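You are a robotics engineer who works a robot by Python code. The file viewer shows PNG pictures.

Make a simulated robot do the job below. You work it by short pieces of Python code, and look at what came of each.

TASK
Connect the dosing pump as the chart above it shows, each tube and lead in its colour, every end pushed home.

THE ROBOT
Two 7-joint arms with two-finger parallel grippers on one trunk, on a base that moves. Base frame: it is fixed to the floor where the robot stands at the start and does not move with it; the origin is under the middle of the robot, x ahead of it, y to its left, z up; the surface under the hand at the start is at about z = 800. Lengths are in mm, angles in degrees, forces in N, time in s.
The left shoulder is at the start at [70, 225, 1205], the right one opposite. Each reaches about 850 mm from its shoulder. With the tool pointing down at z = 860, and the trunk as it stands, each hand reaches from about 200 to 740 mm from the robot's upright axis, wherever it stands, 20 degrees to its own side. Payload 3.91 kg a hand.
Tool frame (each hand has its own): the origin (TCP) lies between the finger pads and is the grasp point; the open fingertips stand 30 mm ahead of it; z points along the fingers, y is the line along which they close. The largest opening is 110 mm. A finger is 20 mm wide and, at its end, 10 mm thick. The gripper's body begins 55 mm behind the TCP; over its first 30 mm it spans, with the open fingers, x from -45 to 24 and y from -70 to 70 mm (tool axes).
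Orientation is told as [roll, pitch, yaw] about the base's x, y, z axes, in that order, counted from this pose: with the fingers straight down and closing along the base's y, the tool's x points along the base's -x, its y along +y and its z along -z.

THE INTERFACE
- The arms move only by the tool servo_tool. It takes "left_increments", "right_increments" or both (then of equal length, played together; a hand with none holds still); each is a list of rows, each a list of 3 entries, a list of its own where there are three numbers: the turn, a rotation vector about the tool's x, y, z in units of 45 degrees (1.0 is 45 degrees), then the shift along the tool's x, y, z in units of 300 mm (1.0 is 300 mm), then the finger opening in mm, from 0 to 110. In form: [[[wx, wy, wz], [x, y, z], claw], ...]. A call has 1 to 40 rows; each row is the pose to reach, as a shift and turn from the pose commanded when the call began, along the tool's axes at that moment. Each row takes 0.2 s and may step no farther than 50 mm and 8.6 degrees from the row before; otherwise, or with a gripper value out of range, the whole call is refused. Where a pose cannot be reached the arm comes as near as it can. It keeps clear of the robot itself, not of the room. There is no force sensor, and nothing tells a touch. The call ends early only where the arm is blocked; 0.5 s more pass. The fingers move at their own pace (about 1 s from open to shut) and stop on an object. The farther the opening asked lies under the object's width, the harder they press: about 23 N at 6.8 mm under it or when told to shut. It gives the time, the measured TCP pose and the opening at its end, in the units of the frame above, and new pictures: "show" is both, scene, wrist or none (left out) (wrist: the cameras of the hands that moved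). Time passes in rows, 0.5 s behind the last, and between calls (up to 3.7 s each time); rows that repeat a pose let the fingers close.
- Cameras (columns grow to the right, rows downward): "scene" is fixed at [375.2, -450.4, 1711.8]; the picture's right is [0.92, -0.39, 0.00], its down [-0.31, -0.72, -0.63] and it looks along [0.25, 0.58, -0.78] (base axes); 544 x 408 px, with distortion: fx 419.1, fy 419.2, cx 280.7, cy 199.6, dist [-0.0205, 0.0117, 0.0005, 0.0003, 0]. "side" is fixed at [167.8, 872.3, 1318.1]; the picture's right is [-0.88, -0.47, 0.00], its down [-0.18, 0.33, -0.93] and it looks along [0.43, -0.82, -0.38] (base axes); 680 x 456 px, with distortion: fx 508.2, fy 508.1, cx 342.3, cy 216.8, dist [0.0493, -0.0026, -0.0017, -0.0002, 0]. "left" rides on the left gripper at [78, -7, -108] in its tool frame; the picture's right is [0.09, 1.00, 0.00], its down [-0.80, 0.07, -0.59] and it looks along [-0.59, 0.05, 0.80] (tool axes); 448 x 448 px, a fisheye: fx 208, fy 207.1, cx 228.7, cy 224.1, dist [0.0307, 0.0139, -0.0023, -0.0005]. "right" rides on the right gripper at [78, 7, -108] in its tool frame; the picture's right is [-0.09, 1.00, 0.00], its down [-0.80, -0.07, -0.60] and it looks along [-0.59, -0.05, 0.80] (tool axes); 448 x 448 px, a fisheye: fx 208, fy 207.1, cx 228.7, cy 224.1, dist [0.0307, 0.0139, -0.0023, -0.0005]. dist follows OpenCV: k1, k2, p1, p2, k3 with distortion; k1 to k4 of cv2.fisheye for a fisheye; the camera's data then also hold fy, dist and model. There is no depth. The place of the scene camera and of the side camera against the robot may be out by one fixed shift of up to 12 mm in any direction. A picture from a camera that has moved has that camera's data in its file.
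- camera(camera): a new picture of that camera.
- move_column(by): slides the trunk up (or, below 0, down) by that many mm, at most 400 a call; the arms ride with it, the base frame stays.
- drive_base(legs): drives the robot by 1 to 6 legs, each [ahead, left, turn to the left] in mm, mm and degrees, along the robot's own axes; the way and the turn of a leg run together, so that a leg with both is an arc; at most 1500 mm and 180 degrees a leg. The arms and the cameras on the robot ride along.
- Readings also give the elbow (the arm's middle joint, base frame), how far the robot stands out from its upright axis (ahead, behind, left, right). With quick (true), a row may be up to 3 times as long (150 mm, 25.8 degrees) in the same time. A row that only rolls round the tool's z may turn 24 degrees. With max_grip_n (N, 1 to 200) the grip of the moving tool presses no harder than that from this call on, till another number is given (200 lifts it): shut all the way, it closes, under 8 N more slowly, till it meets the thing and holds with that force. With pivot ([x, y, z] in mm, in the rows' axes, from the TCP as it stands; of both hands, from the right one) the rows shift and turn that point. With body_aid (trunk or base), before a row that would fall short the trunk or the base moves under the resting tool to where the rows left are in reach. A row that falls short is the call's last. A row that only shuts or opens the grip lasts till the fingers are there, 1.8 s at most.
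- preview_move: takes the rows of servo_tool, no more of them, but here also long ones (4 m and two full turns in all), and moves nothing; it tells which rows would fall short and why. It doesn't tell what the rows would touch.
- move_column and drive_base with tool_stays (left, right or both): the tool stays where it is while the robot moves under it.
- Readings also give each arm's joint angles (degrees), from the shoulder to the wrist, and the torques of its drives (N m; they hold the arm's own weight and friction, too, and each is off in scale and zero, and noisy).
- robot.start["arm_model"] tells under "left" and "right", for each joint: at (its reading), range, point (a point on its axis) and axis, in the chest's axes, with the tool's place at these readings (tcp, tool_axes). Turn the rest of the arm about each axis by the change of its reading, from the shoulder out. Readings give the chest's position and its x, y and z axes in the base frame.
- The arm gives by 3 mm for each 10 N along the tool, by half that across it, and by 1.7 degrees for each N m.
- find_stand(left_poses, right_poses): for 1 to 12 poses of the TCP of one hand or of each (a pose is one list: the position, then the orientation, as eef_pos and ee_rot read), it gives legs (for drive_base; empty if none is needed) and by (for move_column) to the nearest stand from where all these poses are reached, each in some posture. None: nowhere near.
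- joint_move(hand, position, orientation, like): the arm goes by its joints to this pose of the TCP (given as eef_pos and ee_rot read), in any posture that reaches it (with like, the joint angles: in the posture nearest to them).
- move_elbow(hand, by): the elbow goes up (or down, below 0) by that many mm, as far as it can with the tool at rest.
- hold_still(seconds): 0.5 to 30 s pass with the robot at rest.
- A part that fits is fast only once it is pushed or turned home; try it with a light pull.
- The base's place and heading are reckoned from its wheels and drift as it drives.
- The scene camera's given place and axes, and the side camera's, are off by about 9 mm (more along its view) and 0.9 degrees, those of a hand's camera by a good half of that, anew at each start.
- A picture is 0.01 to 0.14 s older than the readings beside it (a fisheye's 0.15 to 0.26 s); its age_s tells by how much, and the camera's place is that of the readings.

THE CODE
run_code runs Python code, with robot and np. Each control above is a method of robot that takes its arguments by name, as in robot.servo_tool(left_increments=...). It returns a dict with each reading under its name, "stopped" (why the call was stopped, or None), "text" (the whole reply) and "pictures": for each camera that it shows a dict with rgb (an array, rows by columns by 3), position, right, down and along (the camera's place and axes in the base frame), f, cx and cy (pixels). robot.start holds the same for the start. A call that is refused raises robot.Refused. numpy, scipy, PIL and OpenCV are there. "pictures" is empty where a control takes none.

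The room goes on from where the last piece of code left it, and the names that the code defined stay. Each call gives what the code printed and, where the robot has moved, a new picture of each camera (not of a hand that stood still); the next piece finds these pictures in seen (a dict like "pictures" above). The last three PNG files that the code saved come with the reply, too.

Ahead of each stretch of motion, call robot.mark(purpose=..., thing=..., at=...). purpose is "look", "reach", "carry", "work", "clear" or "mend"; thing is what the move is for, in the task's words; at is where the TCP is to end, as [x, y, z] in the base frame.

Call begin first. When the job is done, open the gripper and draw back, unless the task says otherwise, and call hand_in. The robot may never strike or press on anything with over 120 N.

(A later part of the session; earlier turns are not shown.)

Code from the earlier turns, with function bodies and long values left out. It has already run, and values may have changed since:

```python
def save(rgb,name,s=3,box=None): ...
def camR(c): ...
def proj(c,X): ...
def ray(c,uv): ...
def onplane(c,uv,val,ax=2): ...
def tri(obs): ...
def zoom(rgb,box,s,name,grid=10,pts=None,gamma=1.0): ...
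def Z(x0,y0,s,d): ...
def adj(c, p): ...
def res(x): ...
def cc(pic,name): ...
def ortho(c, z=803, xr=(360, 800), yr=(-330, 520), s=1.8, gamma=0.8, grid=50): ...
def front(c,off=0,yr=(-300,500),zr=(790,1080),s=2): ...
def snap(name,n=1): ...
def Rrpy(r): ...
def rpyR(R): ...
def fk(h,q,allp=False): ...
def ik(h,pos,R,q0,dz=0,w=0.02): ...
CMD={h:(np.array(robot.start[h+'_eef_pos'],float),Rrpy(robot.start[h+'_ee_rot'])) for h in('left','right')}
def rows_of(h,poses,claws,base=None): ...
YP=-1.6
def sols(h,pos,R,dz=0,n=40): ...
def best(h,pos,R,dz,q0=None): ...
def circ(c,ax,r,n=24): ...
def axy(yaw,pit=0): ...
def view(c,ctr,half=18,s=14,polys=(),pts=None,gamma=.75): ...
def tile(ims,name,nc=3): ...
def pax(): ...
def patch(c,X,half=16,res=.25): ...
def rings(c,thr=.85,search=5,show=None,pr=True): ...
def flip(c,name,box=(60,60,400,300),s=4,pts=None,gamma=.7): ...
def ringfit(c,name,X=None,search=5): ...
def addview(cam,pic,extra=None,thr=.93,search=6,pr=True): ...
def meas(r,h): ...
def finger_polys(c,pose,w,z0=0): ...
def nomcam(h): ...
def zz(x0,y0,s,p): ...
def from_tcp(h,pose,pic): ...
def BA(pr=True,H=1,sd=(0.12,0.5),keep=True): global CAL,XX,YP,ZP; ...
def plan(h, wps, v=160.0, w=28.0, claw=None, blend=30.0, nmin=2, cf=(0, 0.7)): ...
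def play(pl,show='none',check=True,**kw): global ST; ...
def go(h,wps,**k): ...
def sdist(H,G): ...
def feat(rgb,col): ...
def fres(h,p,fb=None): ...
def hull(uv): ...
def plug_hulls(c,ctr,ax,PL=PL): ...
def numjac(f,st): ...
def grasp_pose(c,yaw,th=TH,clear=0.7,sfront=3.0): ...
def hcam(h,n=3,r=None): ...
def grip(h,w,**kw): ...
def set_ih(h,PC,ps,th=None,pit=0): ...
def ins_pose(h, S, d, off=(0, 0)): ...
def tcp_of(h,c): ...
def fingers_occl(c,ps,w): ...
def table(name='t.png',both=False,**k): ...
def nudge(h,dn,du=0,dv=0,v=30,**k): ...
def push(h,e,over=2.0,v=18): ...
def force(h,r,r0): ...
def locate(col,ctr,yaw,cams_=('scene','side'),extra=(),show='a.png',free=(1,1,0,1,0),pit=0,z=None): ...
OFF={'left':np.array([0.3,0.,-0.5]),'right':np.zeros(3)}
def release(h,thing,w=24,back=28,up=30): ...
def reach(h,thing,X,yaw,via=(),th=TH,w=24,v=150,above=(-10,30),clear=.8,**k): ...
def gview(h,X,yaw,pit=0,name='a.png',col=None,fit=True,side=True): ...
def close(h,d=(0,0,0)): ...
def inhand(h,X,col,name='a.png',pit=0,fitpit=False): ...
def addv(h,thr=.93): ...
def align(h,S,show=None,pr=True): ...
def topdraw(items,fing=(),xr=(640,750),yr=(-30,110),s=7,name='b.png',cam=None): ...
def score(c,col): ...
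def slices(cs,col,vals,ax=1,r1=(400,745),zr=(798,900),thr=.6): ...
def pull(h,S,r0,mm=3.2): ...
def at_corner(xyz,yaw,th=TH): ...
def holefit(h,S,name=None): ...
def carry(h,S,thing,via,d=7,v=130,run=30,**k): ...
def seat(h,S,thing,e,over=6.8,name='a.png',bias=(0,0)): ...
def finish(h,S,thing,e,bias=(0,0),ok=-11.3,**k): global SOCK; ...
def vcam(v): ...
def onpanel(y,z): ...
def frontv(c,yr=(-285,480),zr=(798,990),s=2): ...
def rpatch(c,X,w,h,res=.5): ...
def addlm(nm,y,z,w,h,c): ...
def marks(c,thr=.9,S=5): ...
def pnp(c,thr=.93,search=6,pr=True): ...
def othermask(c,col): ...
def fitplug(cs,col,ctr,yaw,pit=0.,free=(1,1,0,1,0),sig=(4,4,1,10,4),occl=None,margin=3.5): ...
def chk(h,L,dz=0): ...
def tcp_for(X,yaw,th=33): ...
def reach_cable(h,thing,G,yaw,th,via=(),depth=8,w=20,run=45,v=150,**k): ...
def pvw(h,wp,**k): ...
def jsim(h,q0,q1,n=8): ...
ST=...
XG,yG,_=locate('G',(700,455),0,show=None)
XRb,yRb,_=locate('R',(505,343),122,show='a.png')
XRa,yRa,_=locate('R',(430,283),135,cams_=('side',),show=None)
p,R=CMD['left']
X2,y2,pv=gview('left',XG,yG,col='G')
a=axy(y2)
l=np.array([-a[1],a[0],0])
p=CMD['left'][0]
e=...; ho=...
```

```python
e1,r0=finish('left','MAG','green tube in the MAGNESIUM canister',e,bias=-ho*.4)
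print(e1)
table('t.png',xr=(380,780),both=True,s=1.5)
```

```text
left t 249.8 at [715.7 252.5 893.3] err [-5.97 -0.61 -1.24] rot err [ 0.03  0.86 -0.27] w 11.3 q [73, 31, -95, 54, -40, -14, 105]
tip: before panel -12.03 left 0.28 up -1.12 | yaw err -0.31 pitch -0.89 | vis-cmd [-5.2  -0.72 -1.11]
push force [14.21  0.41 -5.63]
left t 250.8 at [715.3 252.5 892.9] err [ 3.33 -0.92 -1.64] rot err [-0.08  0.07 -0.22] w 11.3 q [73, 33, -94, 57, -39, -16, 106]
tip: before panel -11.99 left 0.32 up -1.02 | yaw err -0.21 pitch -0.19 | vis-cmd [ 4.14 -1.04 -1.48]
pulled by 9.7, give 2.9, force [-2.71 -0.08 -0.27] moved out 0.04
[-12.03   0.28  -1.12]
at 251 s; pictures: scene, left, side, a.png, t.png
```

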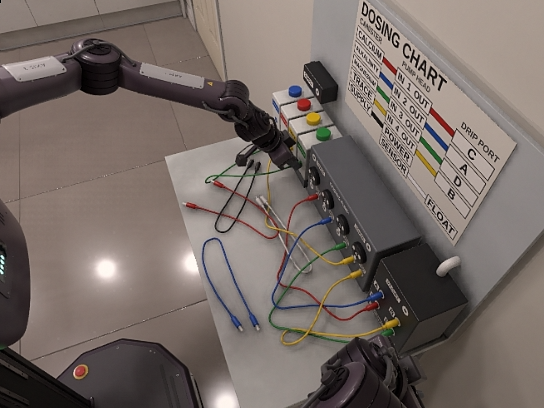

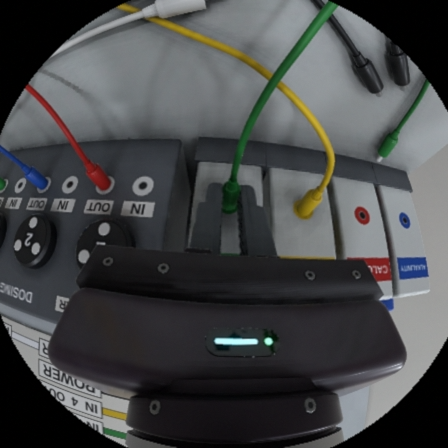

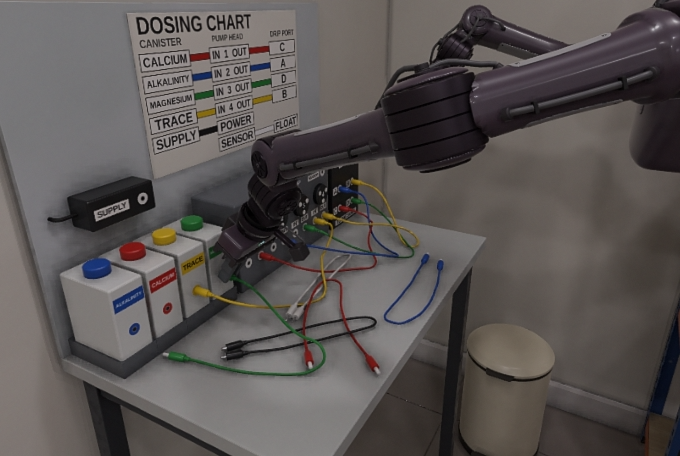

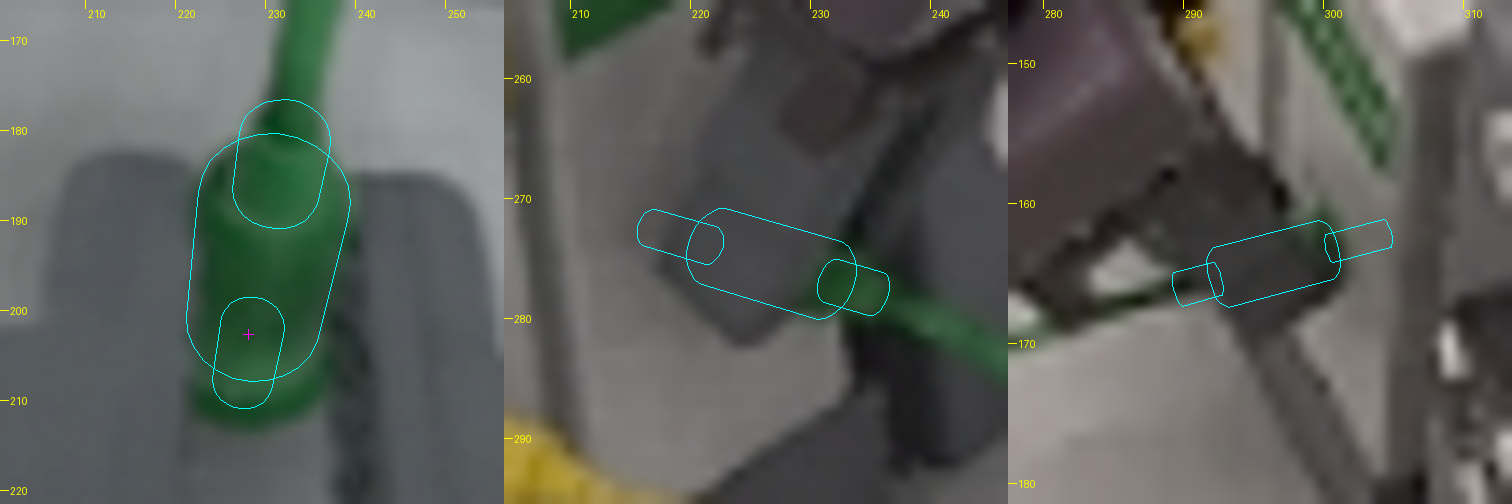

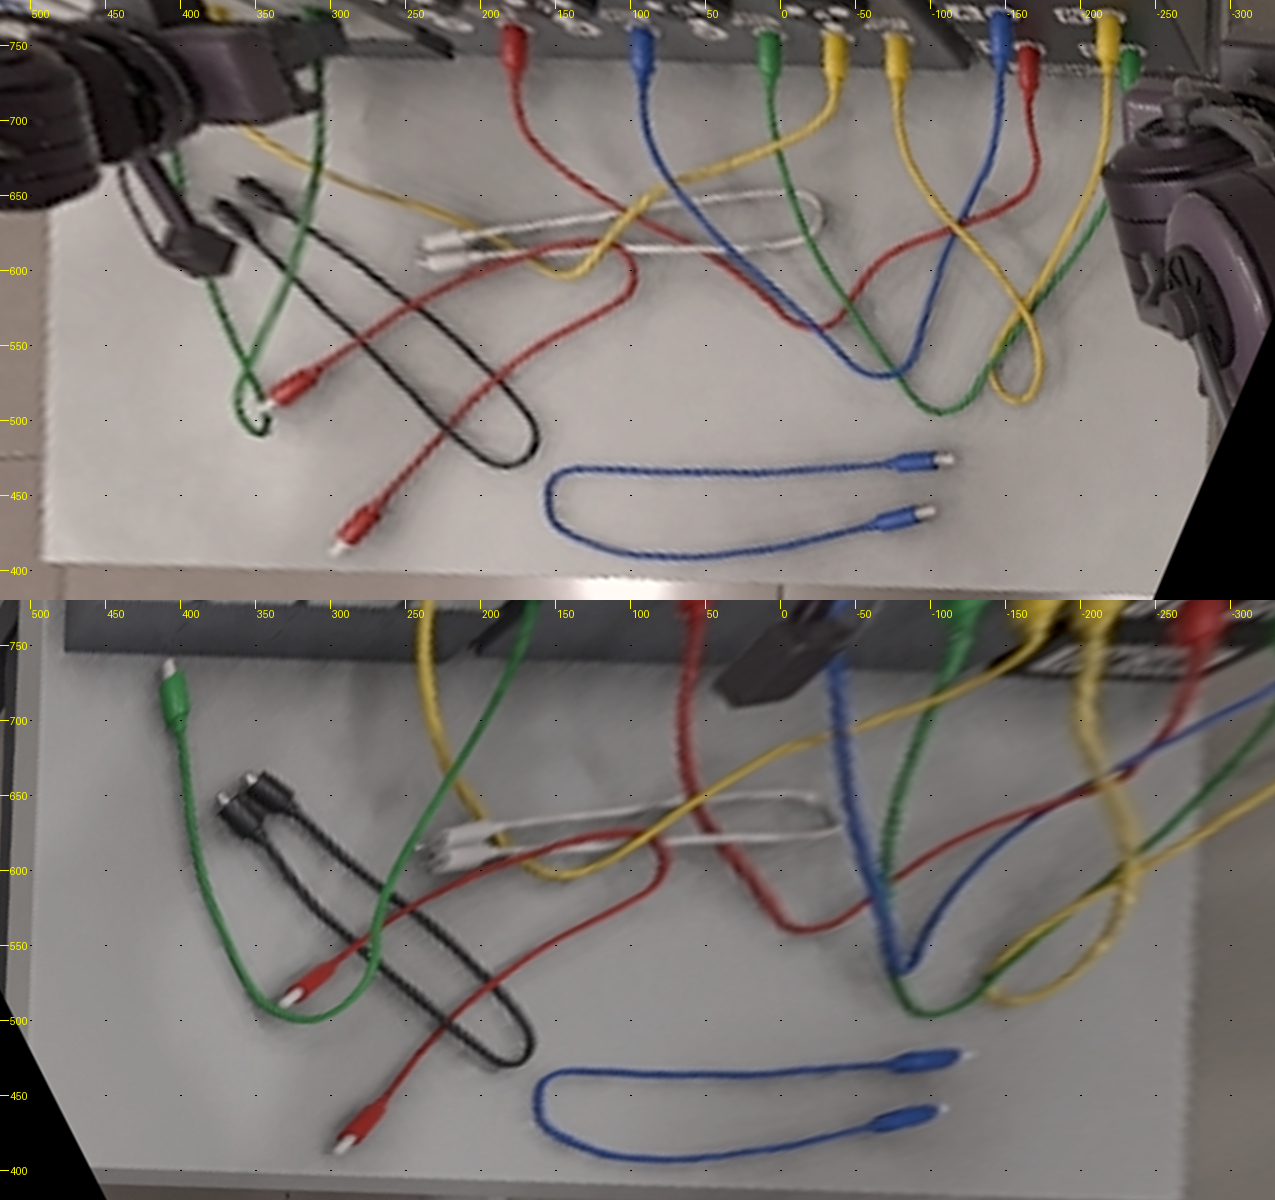

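```python
c,ps,pic=hcam('left'); c=pnp(c,pr=False)
X,yw,_=locate('G',(712,407),8,cams_=('side',),extra=[c],show='b.png')
p1=release('left','green tube in the MAGNESIUM canister',back=28,up=32)
r=reach('left','green tube, end for IN 3',X,yw,via=[(p1,None),(np.array([675,385,925.]),None)],w=24,v=150,above=(-8,35))
X2,y2,pv=gview('left',X,yw,col='G')
```

```text
plug [711.22 406.43 805.41] yaw 11.3 pitch 0.0 err 0.32
left t 251.7 at [711.7 254.4 893.6] err [-0.27  0.98 -0.94] rot err [-0.08  0.07 -0.22] w 23.3 q [73, 34, -94, 58, -39, -16, 106]
left t 254.6 at [696.7 403.1 830.4] err [ 1.5  -0.76 -0.92] rot err [-0.16 -0.03 -0.19] w 23.3 q [64, 37, -93, 42, -30, -9, 104]
no landmarks
vis-cmd [ 1.5  -0.76 -0.92] | tip over table 0.38 | plug centre ahead of tip 3.7, left 0.5, yaw diff -0.6 | moved [-3.2  -0.74  0.  ]
at 255 s; pictures: scene, left, side, b.png, a.png
```

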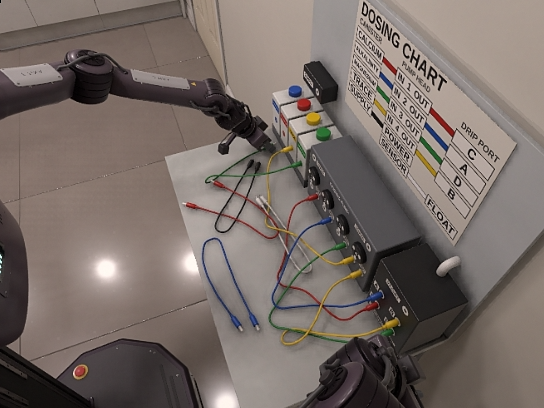

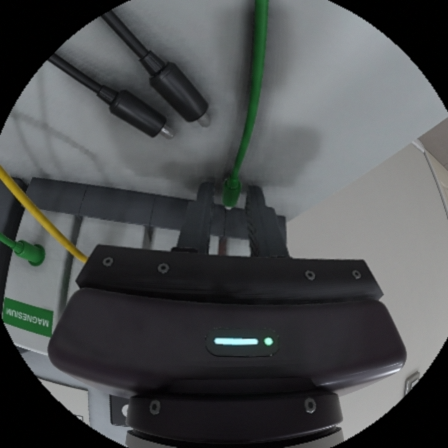

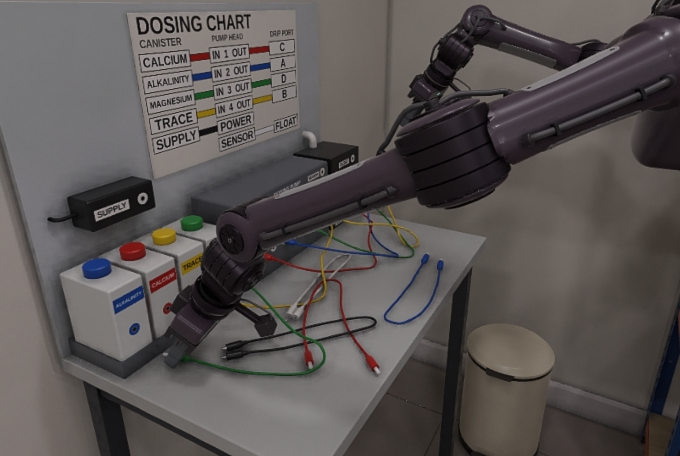

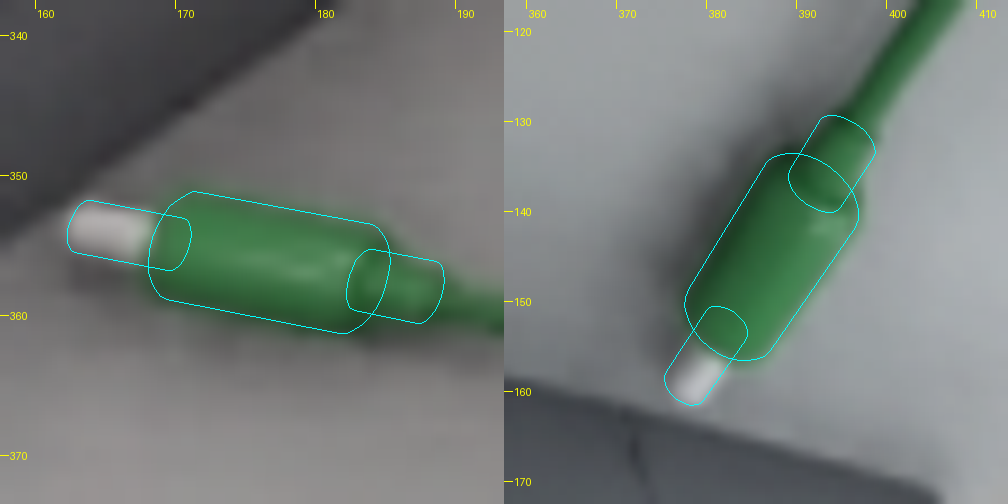

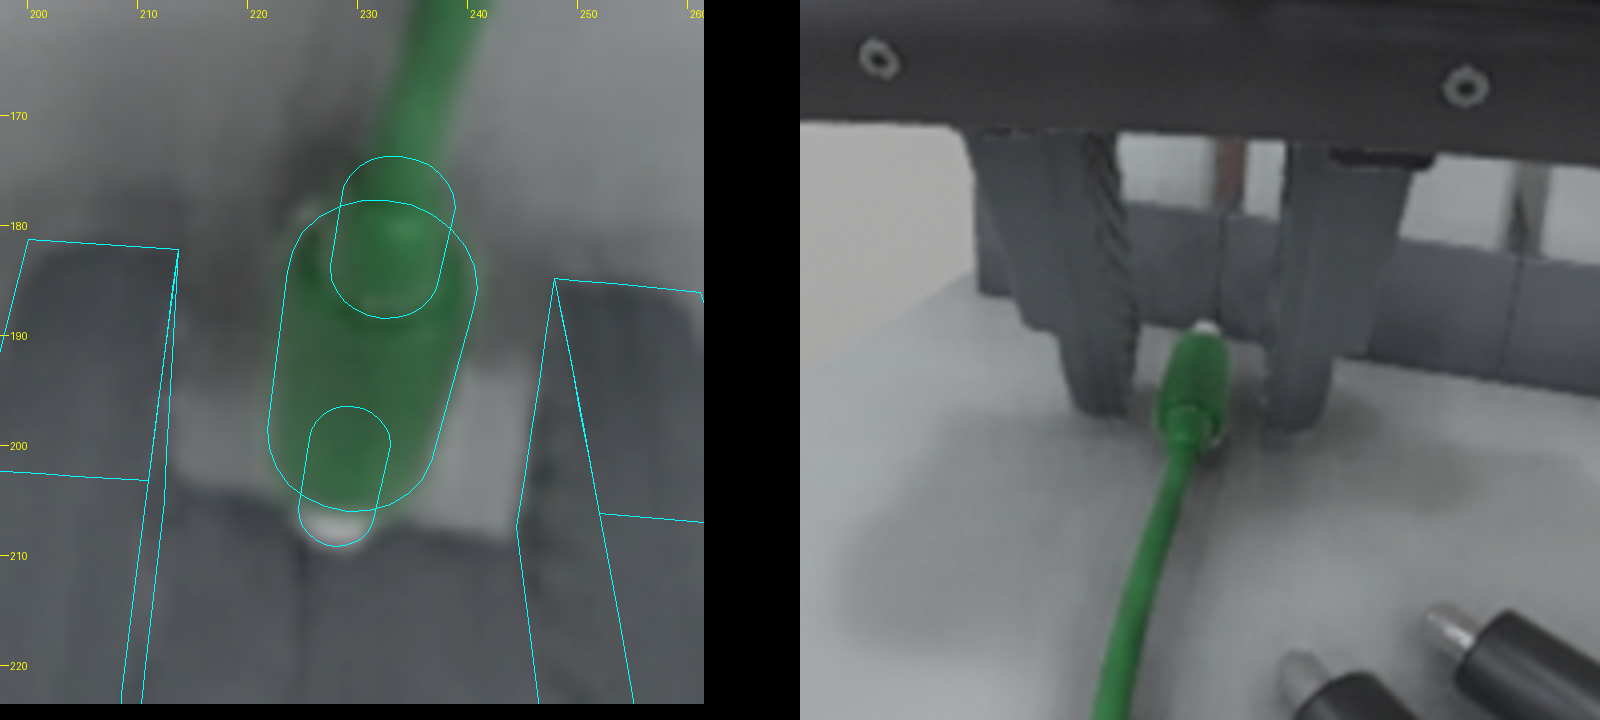

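```python
sd=cc(snap('side',4)[0],'side'); sc=cc(snap('scene',4)[0],'scene')
tile([view(sd,X,half=22,s=16,polys=finger_polys(sd,pv,25)+plug_hulls(sd,X,axy(yw))),view(sc,X,half=22,s=16,polys=finger_polys(sc,pv,25)+plug_hulls(sc,X,axy(yw)))],'a.png',2)
```

```text
at 255 s; pictures: a.png
```

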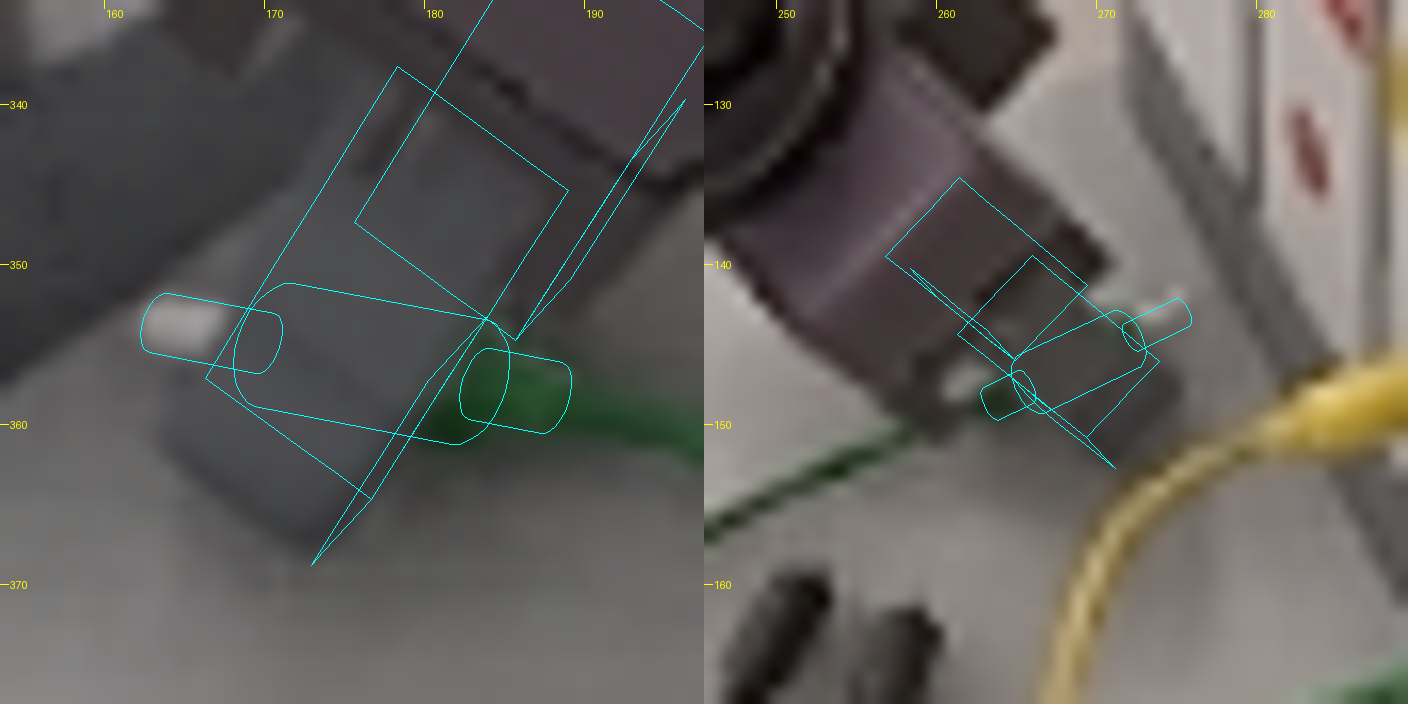

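```python
a=axy(y2); l=np.array([-a[1],a[0],0])
r=close('left',l*.4-a*3.0+np.array([0,0,-.2]))
inhand('left',X2,'G','b.png')
p=CMD['left'][0]
if 11<ST['left_width']<12.5:
    OFF['left']=np.array([.8,-.6,-.6])
    r=carry('left','IN3','green tube to IN 3',[(p+[-35,-8,150],None),(np.array([625,230,1010.]),Rrpy([0,-33,0])),(np.array([655,50,965.]),None),(np.array([670,19,910.]),Rrpy([0,-33,YP]))],v=150,run=12)
    e=align('left','IN3','a.png'); ho=holefit('left','IN3')
```

```text
left t 255.4 at [693.3 404.2 831.4] err [1.13 0.5  0.28] rot err [-0.16 -0.03 -0.19] w 11.9 q [64, 38, -92, 43, -30, -9, 104]
no landmarks
fit dz 2.81 pitch 0.0 err 0.48 vis-cmd [1.13 0.5  0.28]
in hand [ 0.27  0.   27.47] 32.999840556112716
left t 262.0 at [689.2  18.1 879.8] err [-0.24 -0.74 -0.7 ] rot err [ 0.09  0.1  -0.01] w 11.8 q [71, 5, -95, 47, -44, -28, 120]
tip: before panel 6.62 left 0.16 up -1.58 | yaw err -0.06 pitch 0.45 | vis-cmd [ 1.01 -0.4  -2.48]
hole offset left 0.03 up -0.17 r 3.90 rms 4.4 n 1012
at 262 s; pictures: scene, left, side, b.png, a.png
```

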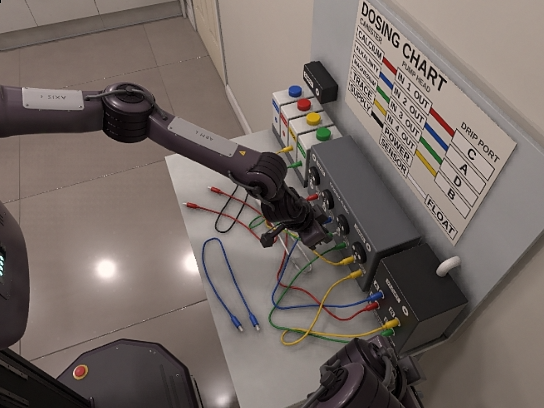

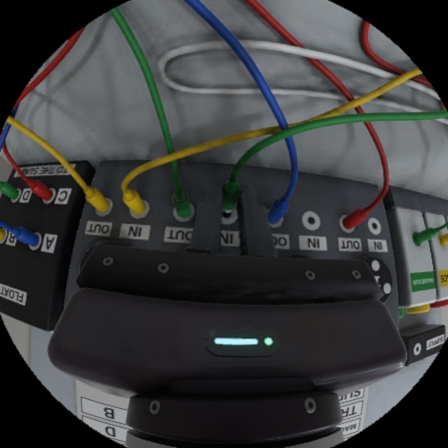

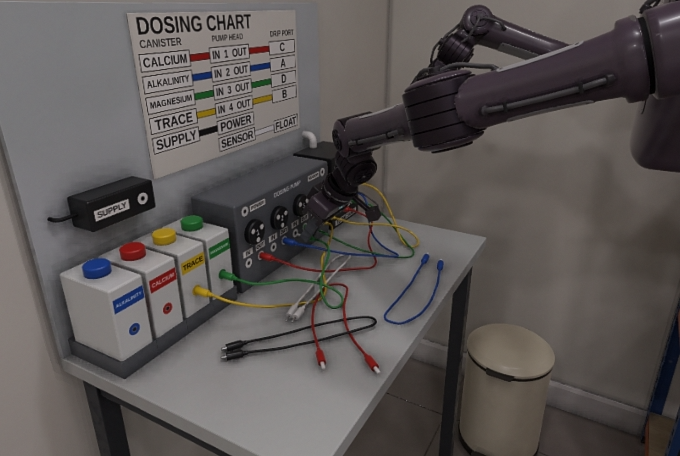

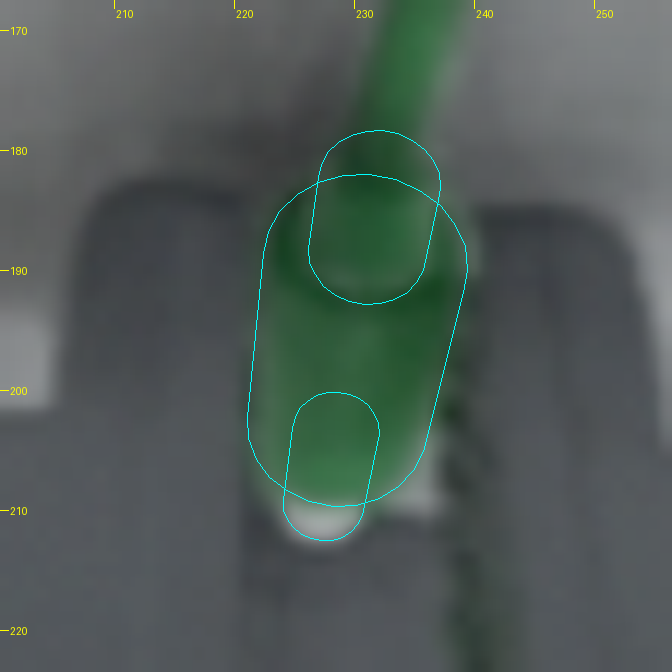

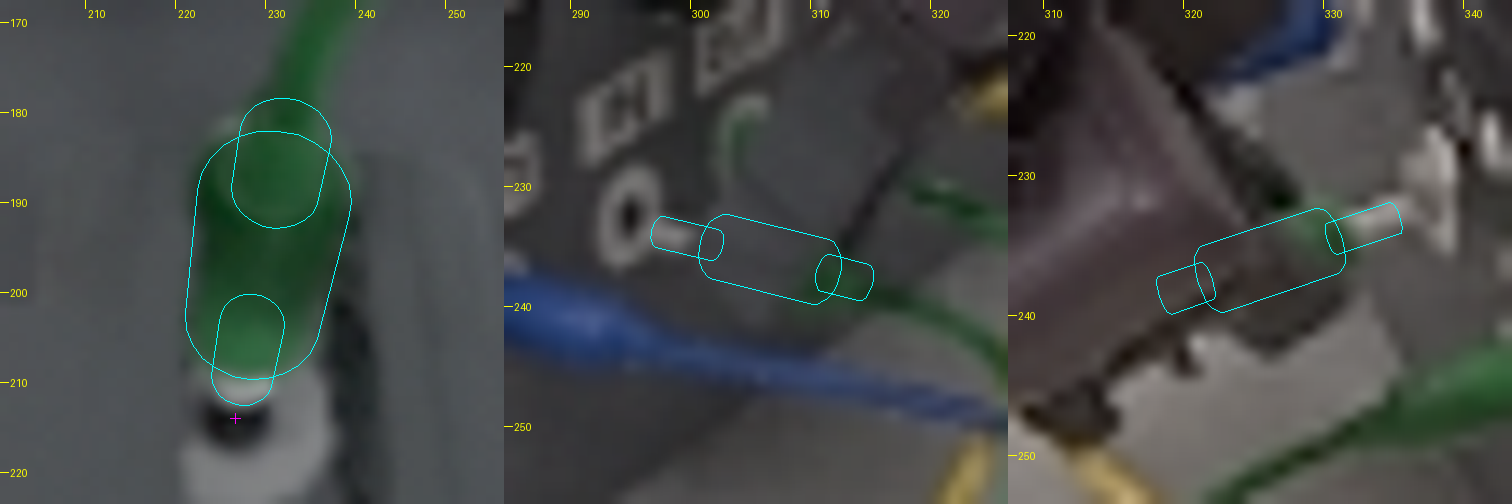

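```python
e1,r0=finish('left','IN3','green tube in IN 3',e,bias=-ho+np.array([0,-.2]),ok=-10.8)
print(e1)
table('t.png',xr=(380,780),both=True,s=1.5)
```

```text
left t 263.0 at [693.8  18.5 880.3] err [-0.05 -0.07 -1.8 ] rot err [0.   0.1  0.03] w 11.8 q [71, 4, -95, 46, -44, -28, 120]
tip: before panel 2.94 left -0.06 up -0.22 | yaw err -0.06 pitch 0.47 | vis-cmd [ 0.25 -0.46 -2.74]
left t 265.3 at [708.1  18.6 881.4] err [-7.48  0.64 -0.95] rot err [ 0.39  1.49 -0.05] w 11.5 q [71, -2, -94, 33, -44, -23, 115]
tip: before panel -10.85 left -0.04 up 0.06 | yaw err -0.13 pitch -0.61 | vis-cmd [-7.26 -0.36 -1.98]
push force [20.54 -3.39 -3.53]
left t 266.3 at [706.8  18.9 880.4] err [ 1.93  0.6  -1.95] rot err [0.17 0.19 0.04] w 11.5 q [72, 1, -96, 39, -43, -24, 118]
tip: before panel -10.79 left -0.01 up 0.41 | yaw err -0.11 pitch 0.25 | vis-cmd [ 3.05 -0.58 -2.21]
pulled by 10.7, give 2.8, force [ 0.01 -0.37 -2.28] moved out 0.05
[-10.85  -0.04   0.06]
at 266 s; pictures: scene, left, side, a.png, t.png
```

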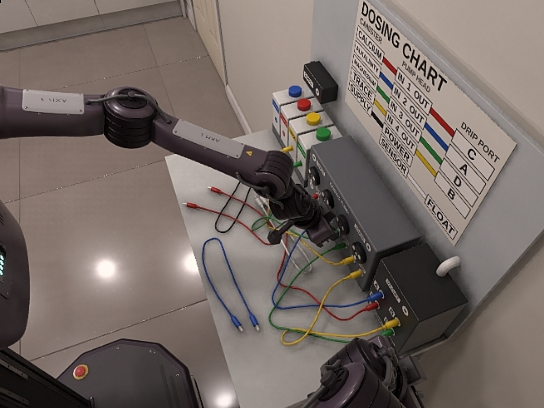

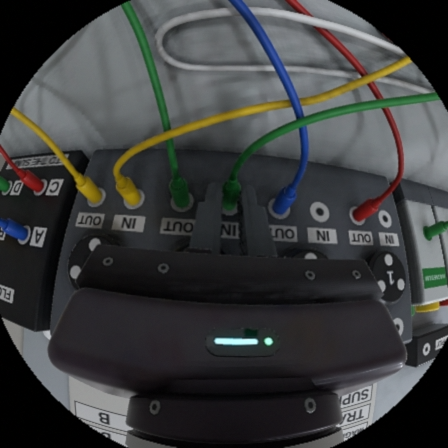

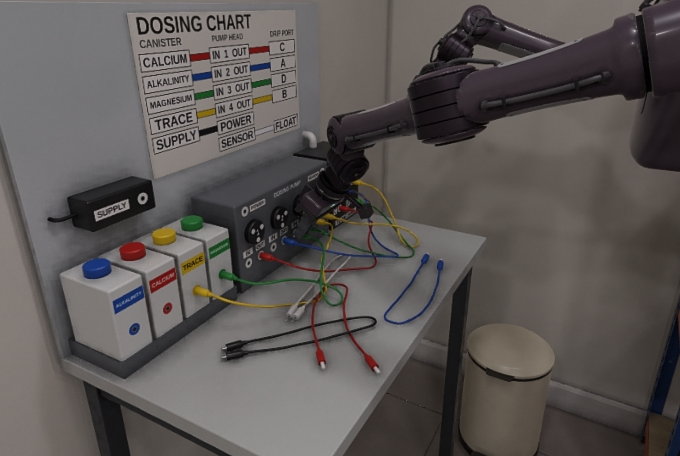

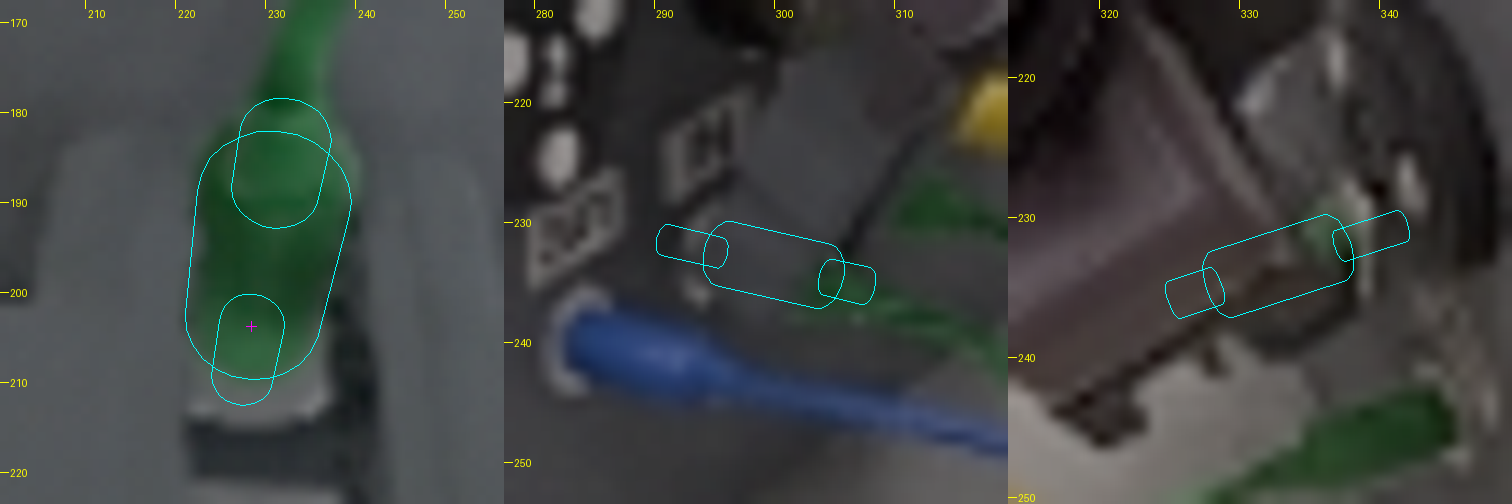

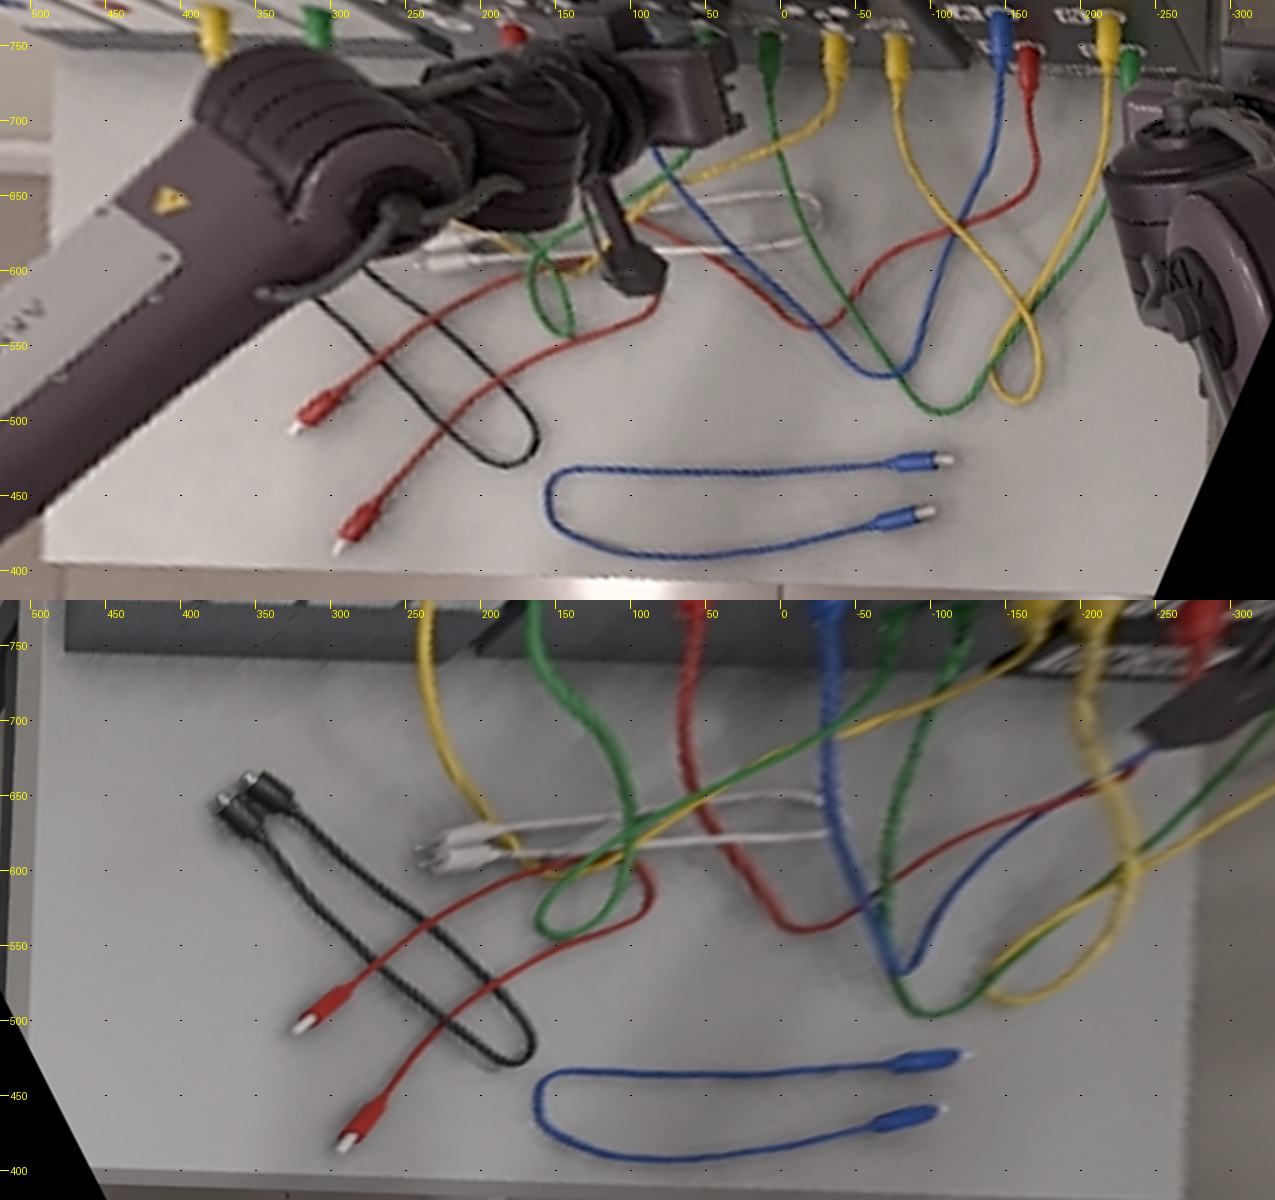

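```python
XRb,yRb,_=locate('R',(507,310),126,show='a.png'); XRa,yRa,_=locate('R',(432,280),136,show=None)
n_,u_,v_=pax(); p1=CMD['left'][0]-n_*28+v_*40
gp,gR=grasp_pose(XRb,yRb,31)
for mid in ([610,180,945],[640,250,950]):
    wp=[(p1,None),(np.array(mid,float),Rrpy([0,-31,45])),(gp-axy(yRb)*10+[0,0,40],gR),(gp,gR)]
    po,cl=plan('left',wp,v=170,blend=25); print(len(po),robot.preview_move(left_increments=rows_of('left',po,cl))['text'])
for dz in (0,40,70):
    for nm,X_,y_ in(('Rb',XRb,yRb),('Ra',XRa,yRa)):
        p,R=grasp_pose(X_,y_,31); S_=sols('left',p,R,dz,n=30); print(nm,dz,[(int(a[0]),np.round(a[1]).astype(int).tolist()) for a in S_[:3]])
```

```text
plug [509.21 303.9  805.41] yaw 129.2 pitch 0.0 err 0.57
plug [432.93 279.11 805.41] yaw 139.4 pitch 0.0 err 0.69
36 every row is in reach
36 every row is in reach
Rb 0 [(6, [29, 12, -20, 60, -2, -109, 140]), (6, [29, 11, -17, 60, -12, -109, 147]), (6, [29, 11, -16, 59, -13, -109, 148])]
Ra 0 [(2, [81, 18, -128, 61, -81, 14, -87]), (0, [78, 19, -123, 59, -84, 10, -89]), (0, [78, 19, -123, 59, -84, 10, -89])]
Rb 40 [(19, [41, 0, -29, 27, 64, -93, 82]), (14, [51, 9, -27, 19, -70, -84, -157]), (13, [33, 9, -30, 47, 30, -101, 114])]
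Ra 40 [(4, [16, 11, -16, 70, -3, -110, 152]), (4, [16, 12, -20, 70, 7, -110, 145]), (4, [16, 12, -20, 70, 7, -110, 145])]
Rb 70 [(24, [37, 2, -27, 31, 42, -91, 104]), (21, [35, 5, -27, 35, 33, -93, 112]), (21, [35, 5, -27, 36, 31, -94, 114])]
Ra 70 [(7, [25, 6, -1, 50, -62, -107, -159]), (7, [25, 5, -1, 50, -63, -107, -158]), (7, [27, 9, -39, 48, 66, -108, 97])]
at 266 s; pictures: scene, side, a.png
```

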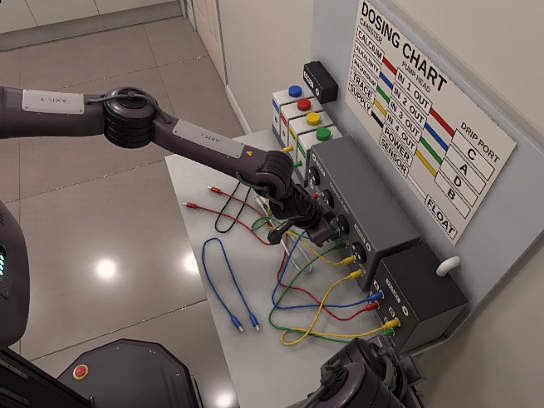

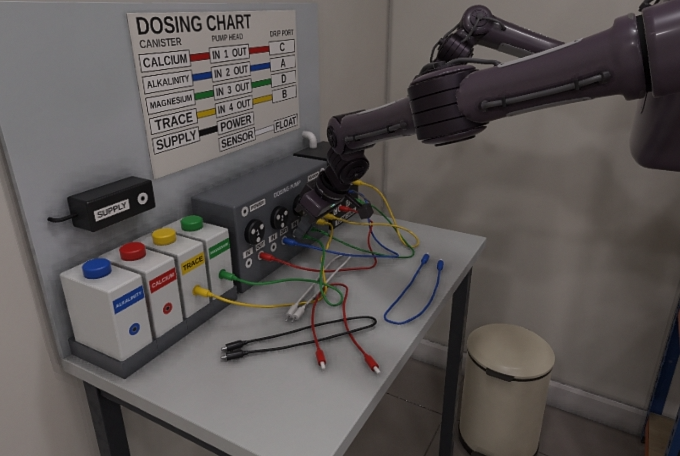

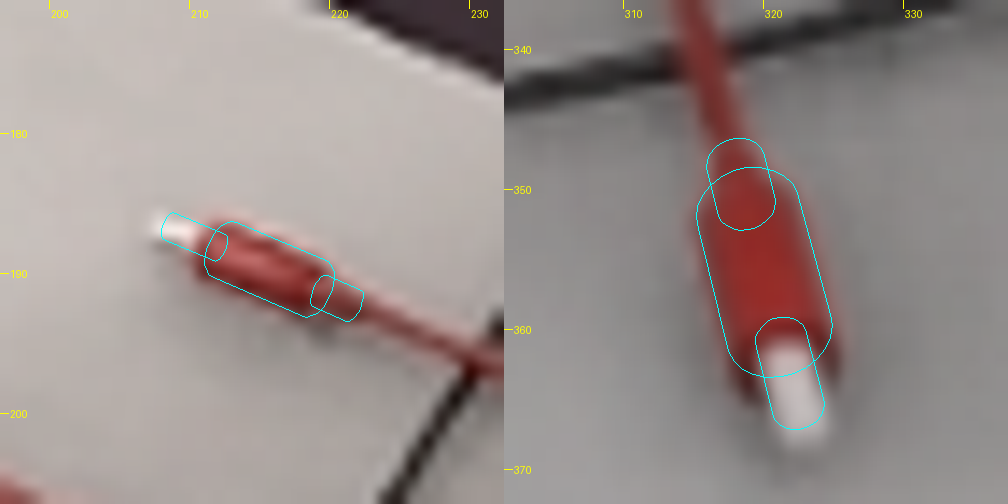

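```python
p1=release('left','green tube in IN 3',back=28,up=40)
X=XRb+axy(yRb)*1.5; yw=yRb; OFF['left']=np.array([0,0,-.8])
r=reach('left','red tube, end for IN 1',X,yw,via=[(p1,None),(np.array([610,180,950.]),Rrpy([0,-31,45]))],th=31,w=26,v=170,above=(-10,40),clear=1.2)
X2,y2,pv=gview('left',X,yw,col='R')
sd=cc(snap('side',3)[0],'side'); sc=cc(snap('scene',3)[0],'scene')
tile([view(sd,X,half=22,s=16,polys=finger_polys(sd,pv,27)+plug_hulls(sd,X2,axy(y2))),view(sc,X,half=22,s=16,polys=finger_polys(sc,pv,27)+plug_hulls(sc,X2,axy(y2)))],'b.png',2)
```

```text
left t 267.4 at [703.9  19.2 881.5] err [-0.97  0.9  -0.85] rot err [0.26 0.19 0.1 ] w 24.3 q [72, 1, -96, 40, -43, -25, 118]
left t 276.4 at [516.9 294.7 832.1] err [-0.86  1.29 -0.18] rot err [ 0.02  0.13 -0.12] w 26.7 q [28, 14, -26, 62, 14, -110, 127]
no landmarks
vis-cmd [-0.86  1.29 -0.18] | tip over table 1.84 | plug centre ahead of tip 10.6, left 0.6, yaw diff 0.3 | moved [-2.85  2.84  0.  ]
at 276 s; pictures: scene, left, side, a.png, b.png
```

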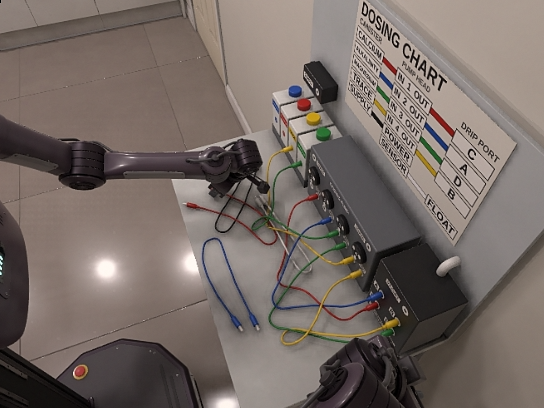

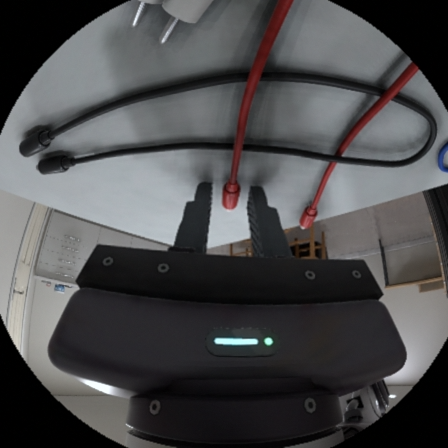

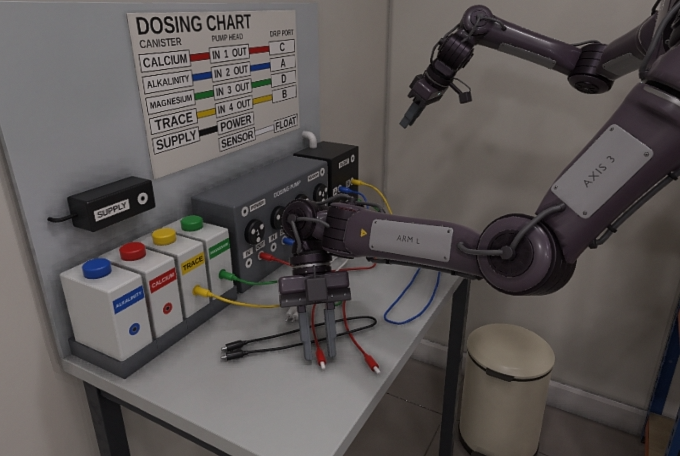

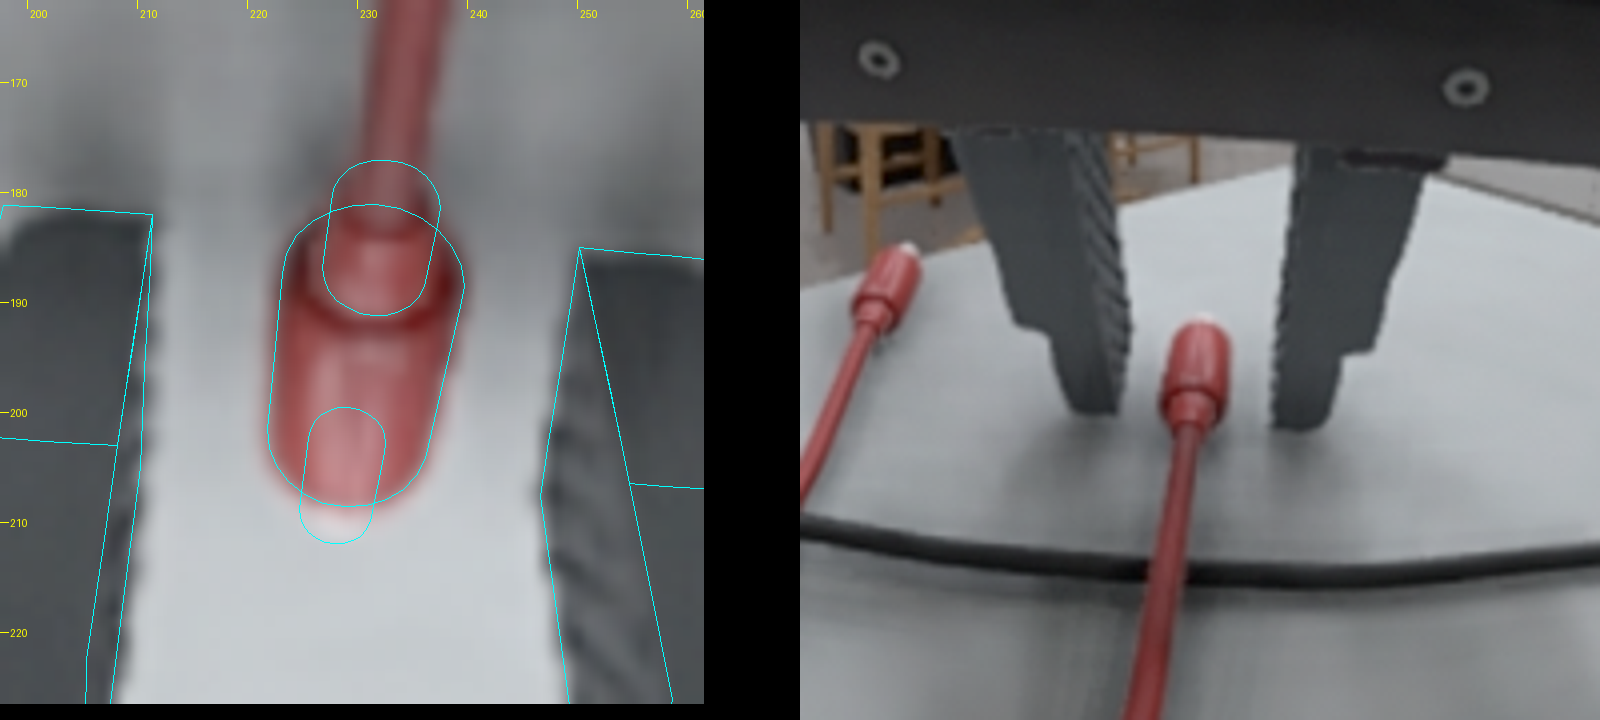

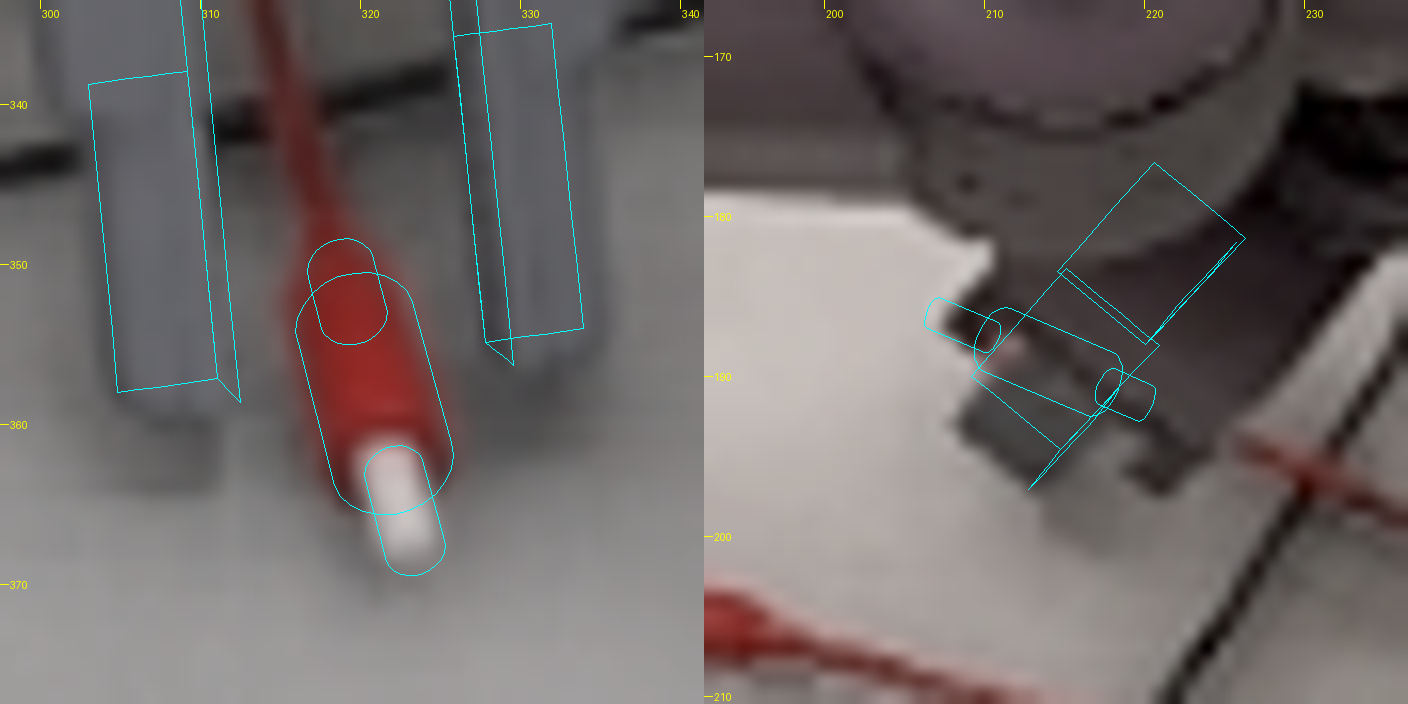

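```python
a=axy(y2); l=np.array([-a[1],a[0],0])
r=close('left',l*.3+a*1.3+np.array([0,0,-.7]))
inhand('left',X2-a*.8,'R','b.png')
p=CMD['left'][0]
if 11<ST['left_width']<12.5:
    OFF['left']=np.array([.8,-.6,-1.2])
    r=carry('left','IN1','red tube to IN 1',[(p+[15,-8,70],Rrpy([0,-31,118])),(np.array([600,255,945.]),Rrpy([0,-31,60])),(np.array([662,188,935.]),Rrpy([0,-31,6])),(np.array([677,179,905.]),Rrpy([0,-31,YP]))],v=170,run=11)
    e=align('left','IN1','a.png'); ho=holefit('left','IN1')
```

```text
left t 277.2 at [517.1 295.9 831.7] err [0.4  1.67 0.12] rot err [ 0.05  0.26 -0.17] w 11.5 q [28, 14, -26, 62, 14, -110, 127]
no landmarks
fit dz 1.13 pitch 0.0 err 0.85 vis-cmd [0.4  1.67 0.12]
in hand [-0.55  0.   29.75] 31.19984532820116
left t 284.3 at [693.4 178.6 882.3] err [-0.04 -0.42 -0.78] rot err [-0.   -0.1  -0.07] w 11.5 q [37, 16, -28, 63, -33, -55, 54]
tip: before panel 7.26 left -0.24 up 0.48 | yaw err -0.12 pitch 0.15 | vis-cmd [ 0.47 -0.71 -0.83]
hole offset left 0.17 up -0.14 r 3.88 rms 4.0 n 891
at 284 s; pictures: scene, left, side, b.png, a.png
```

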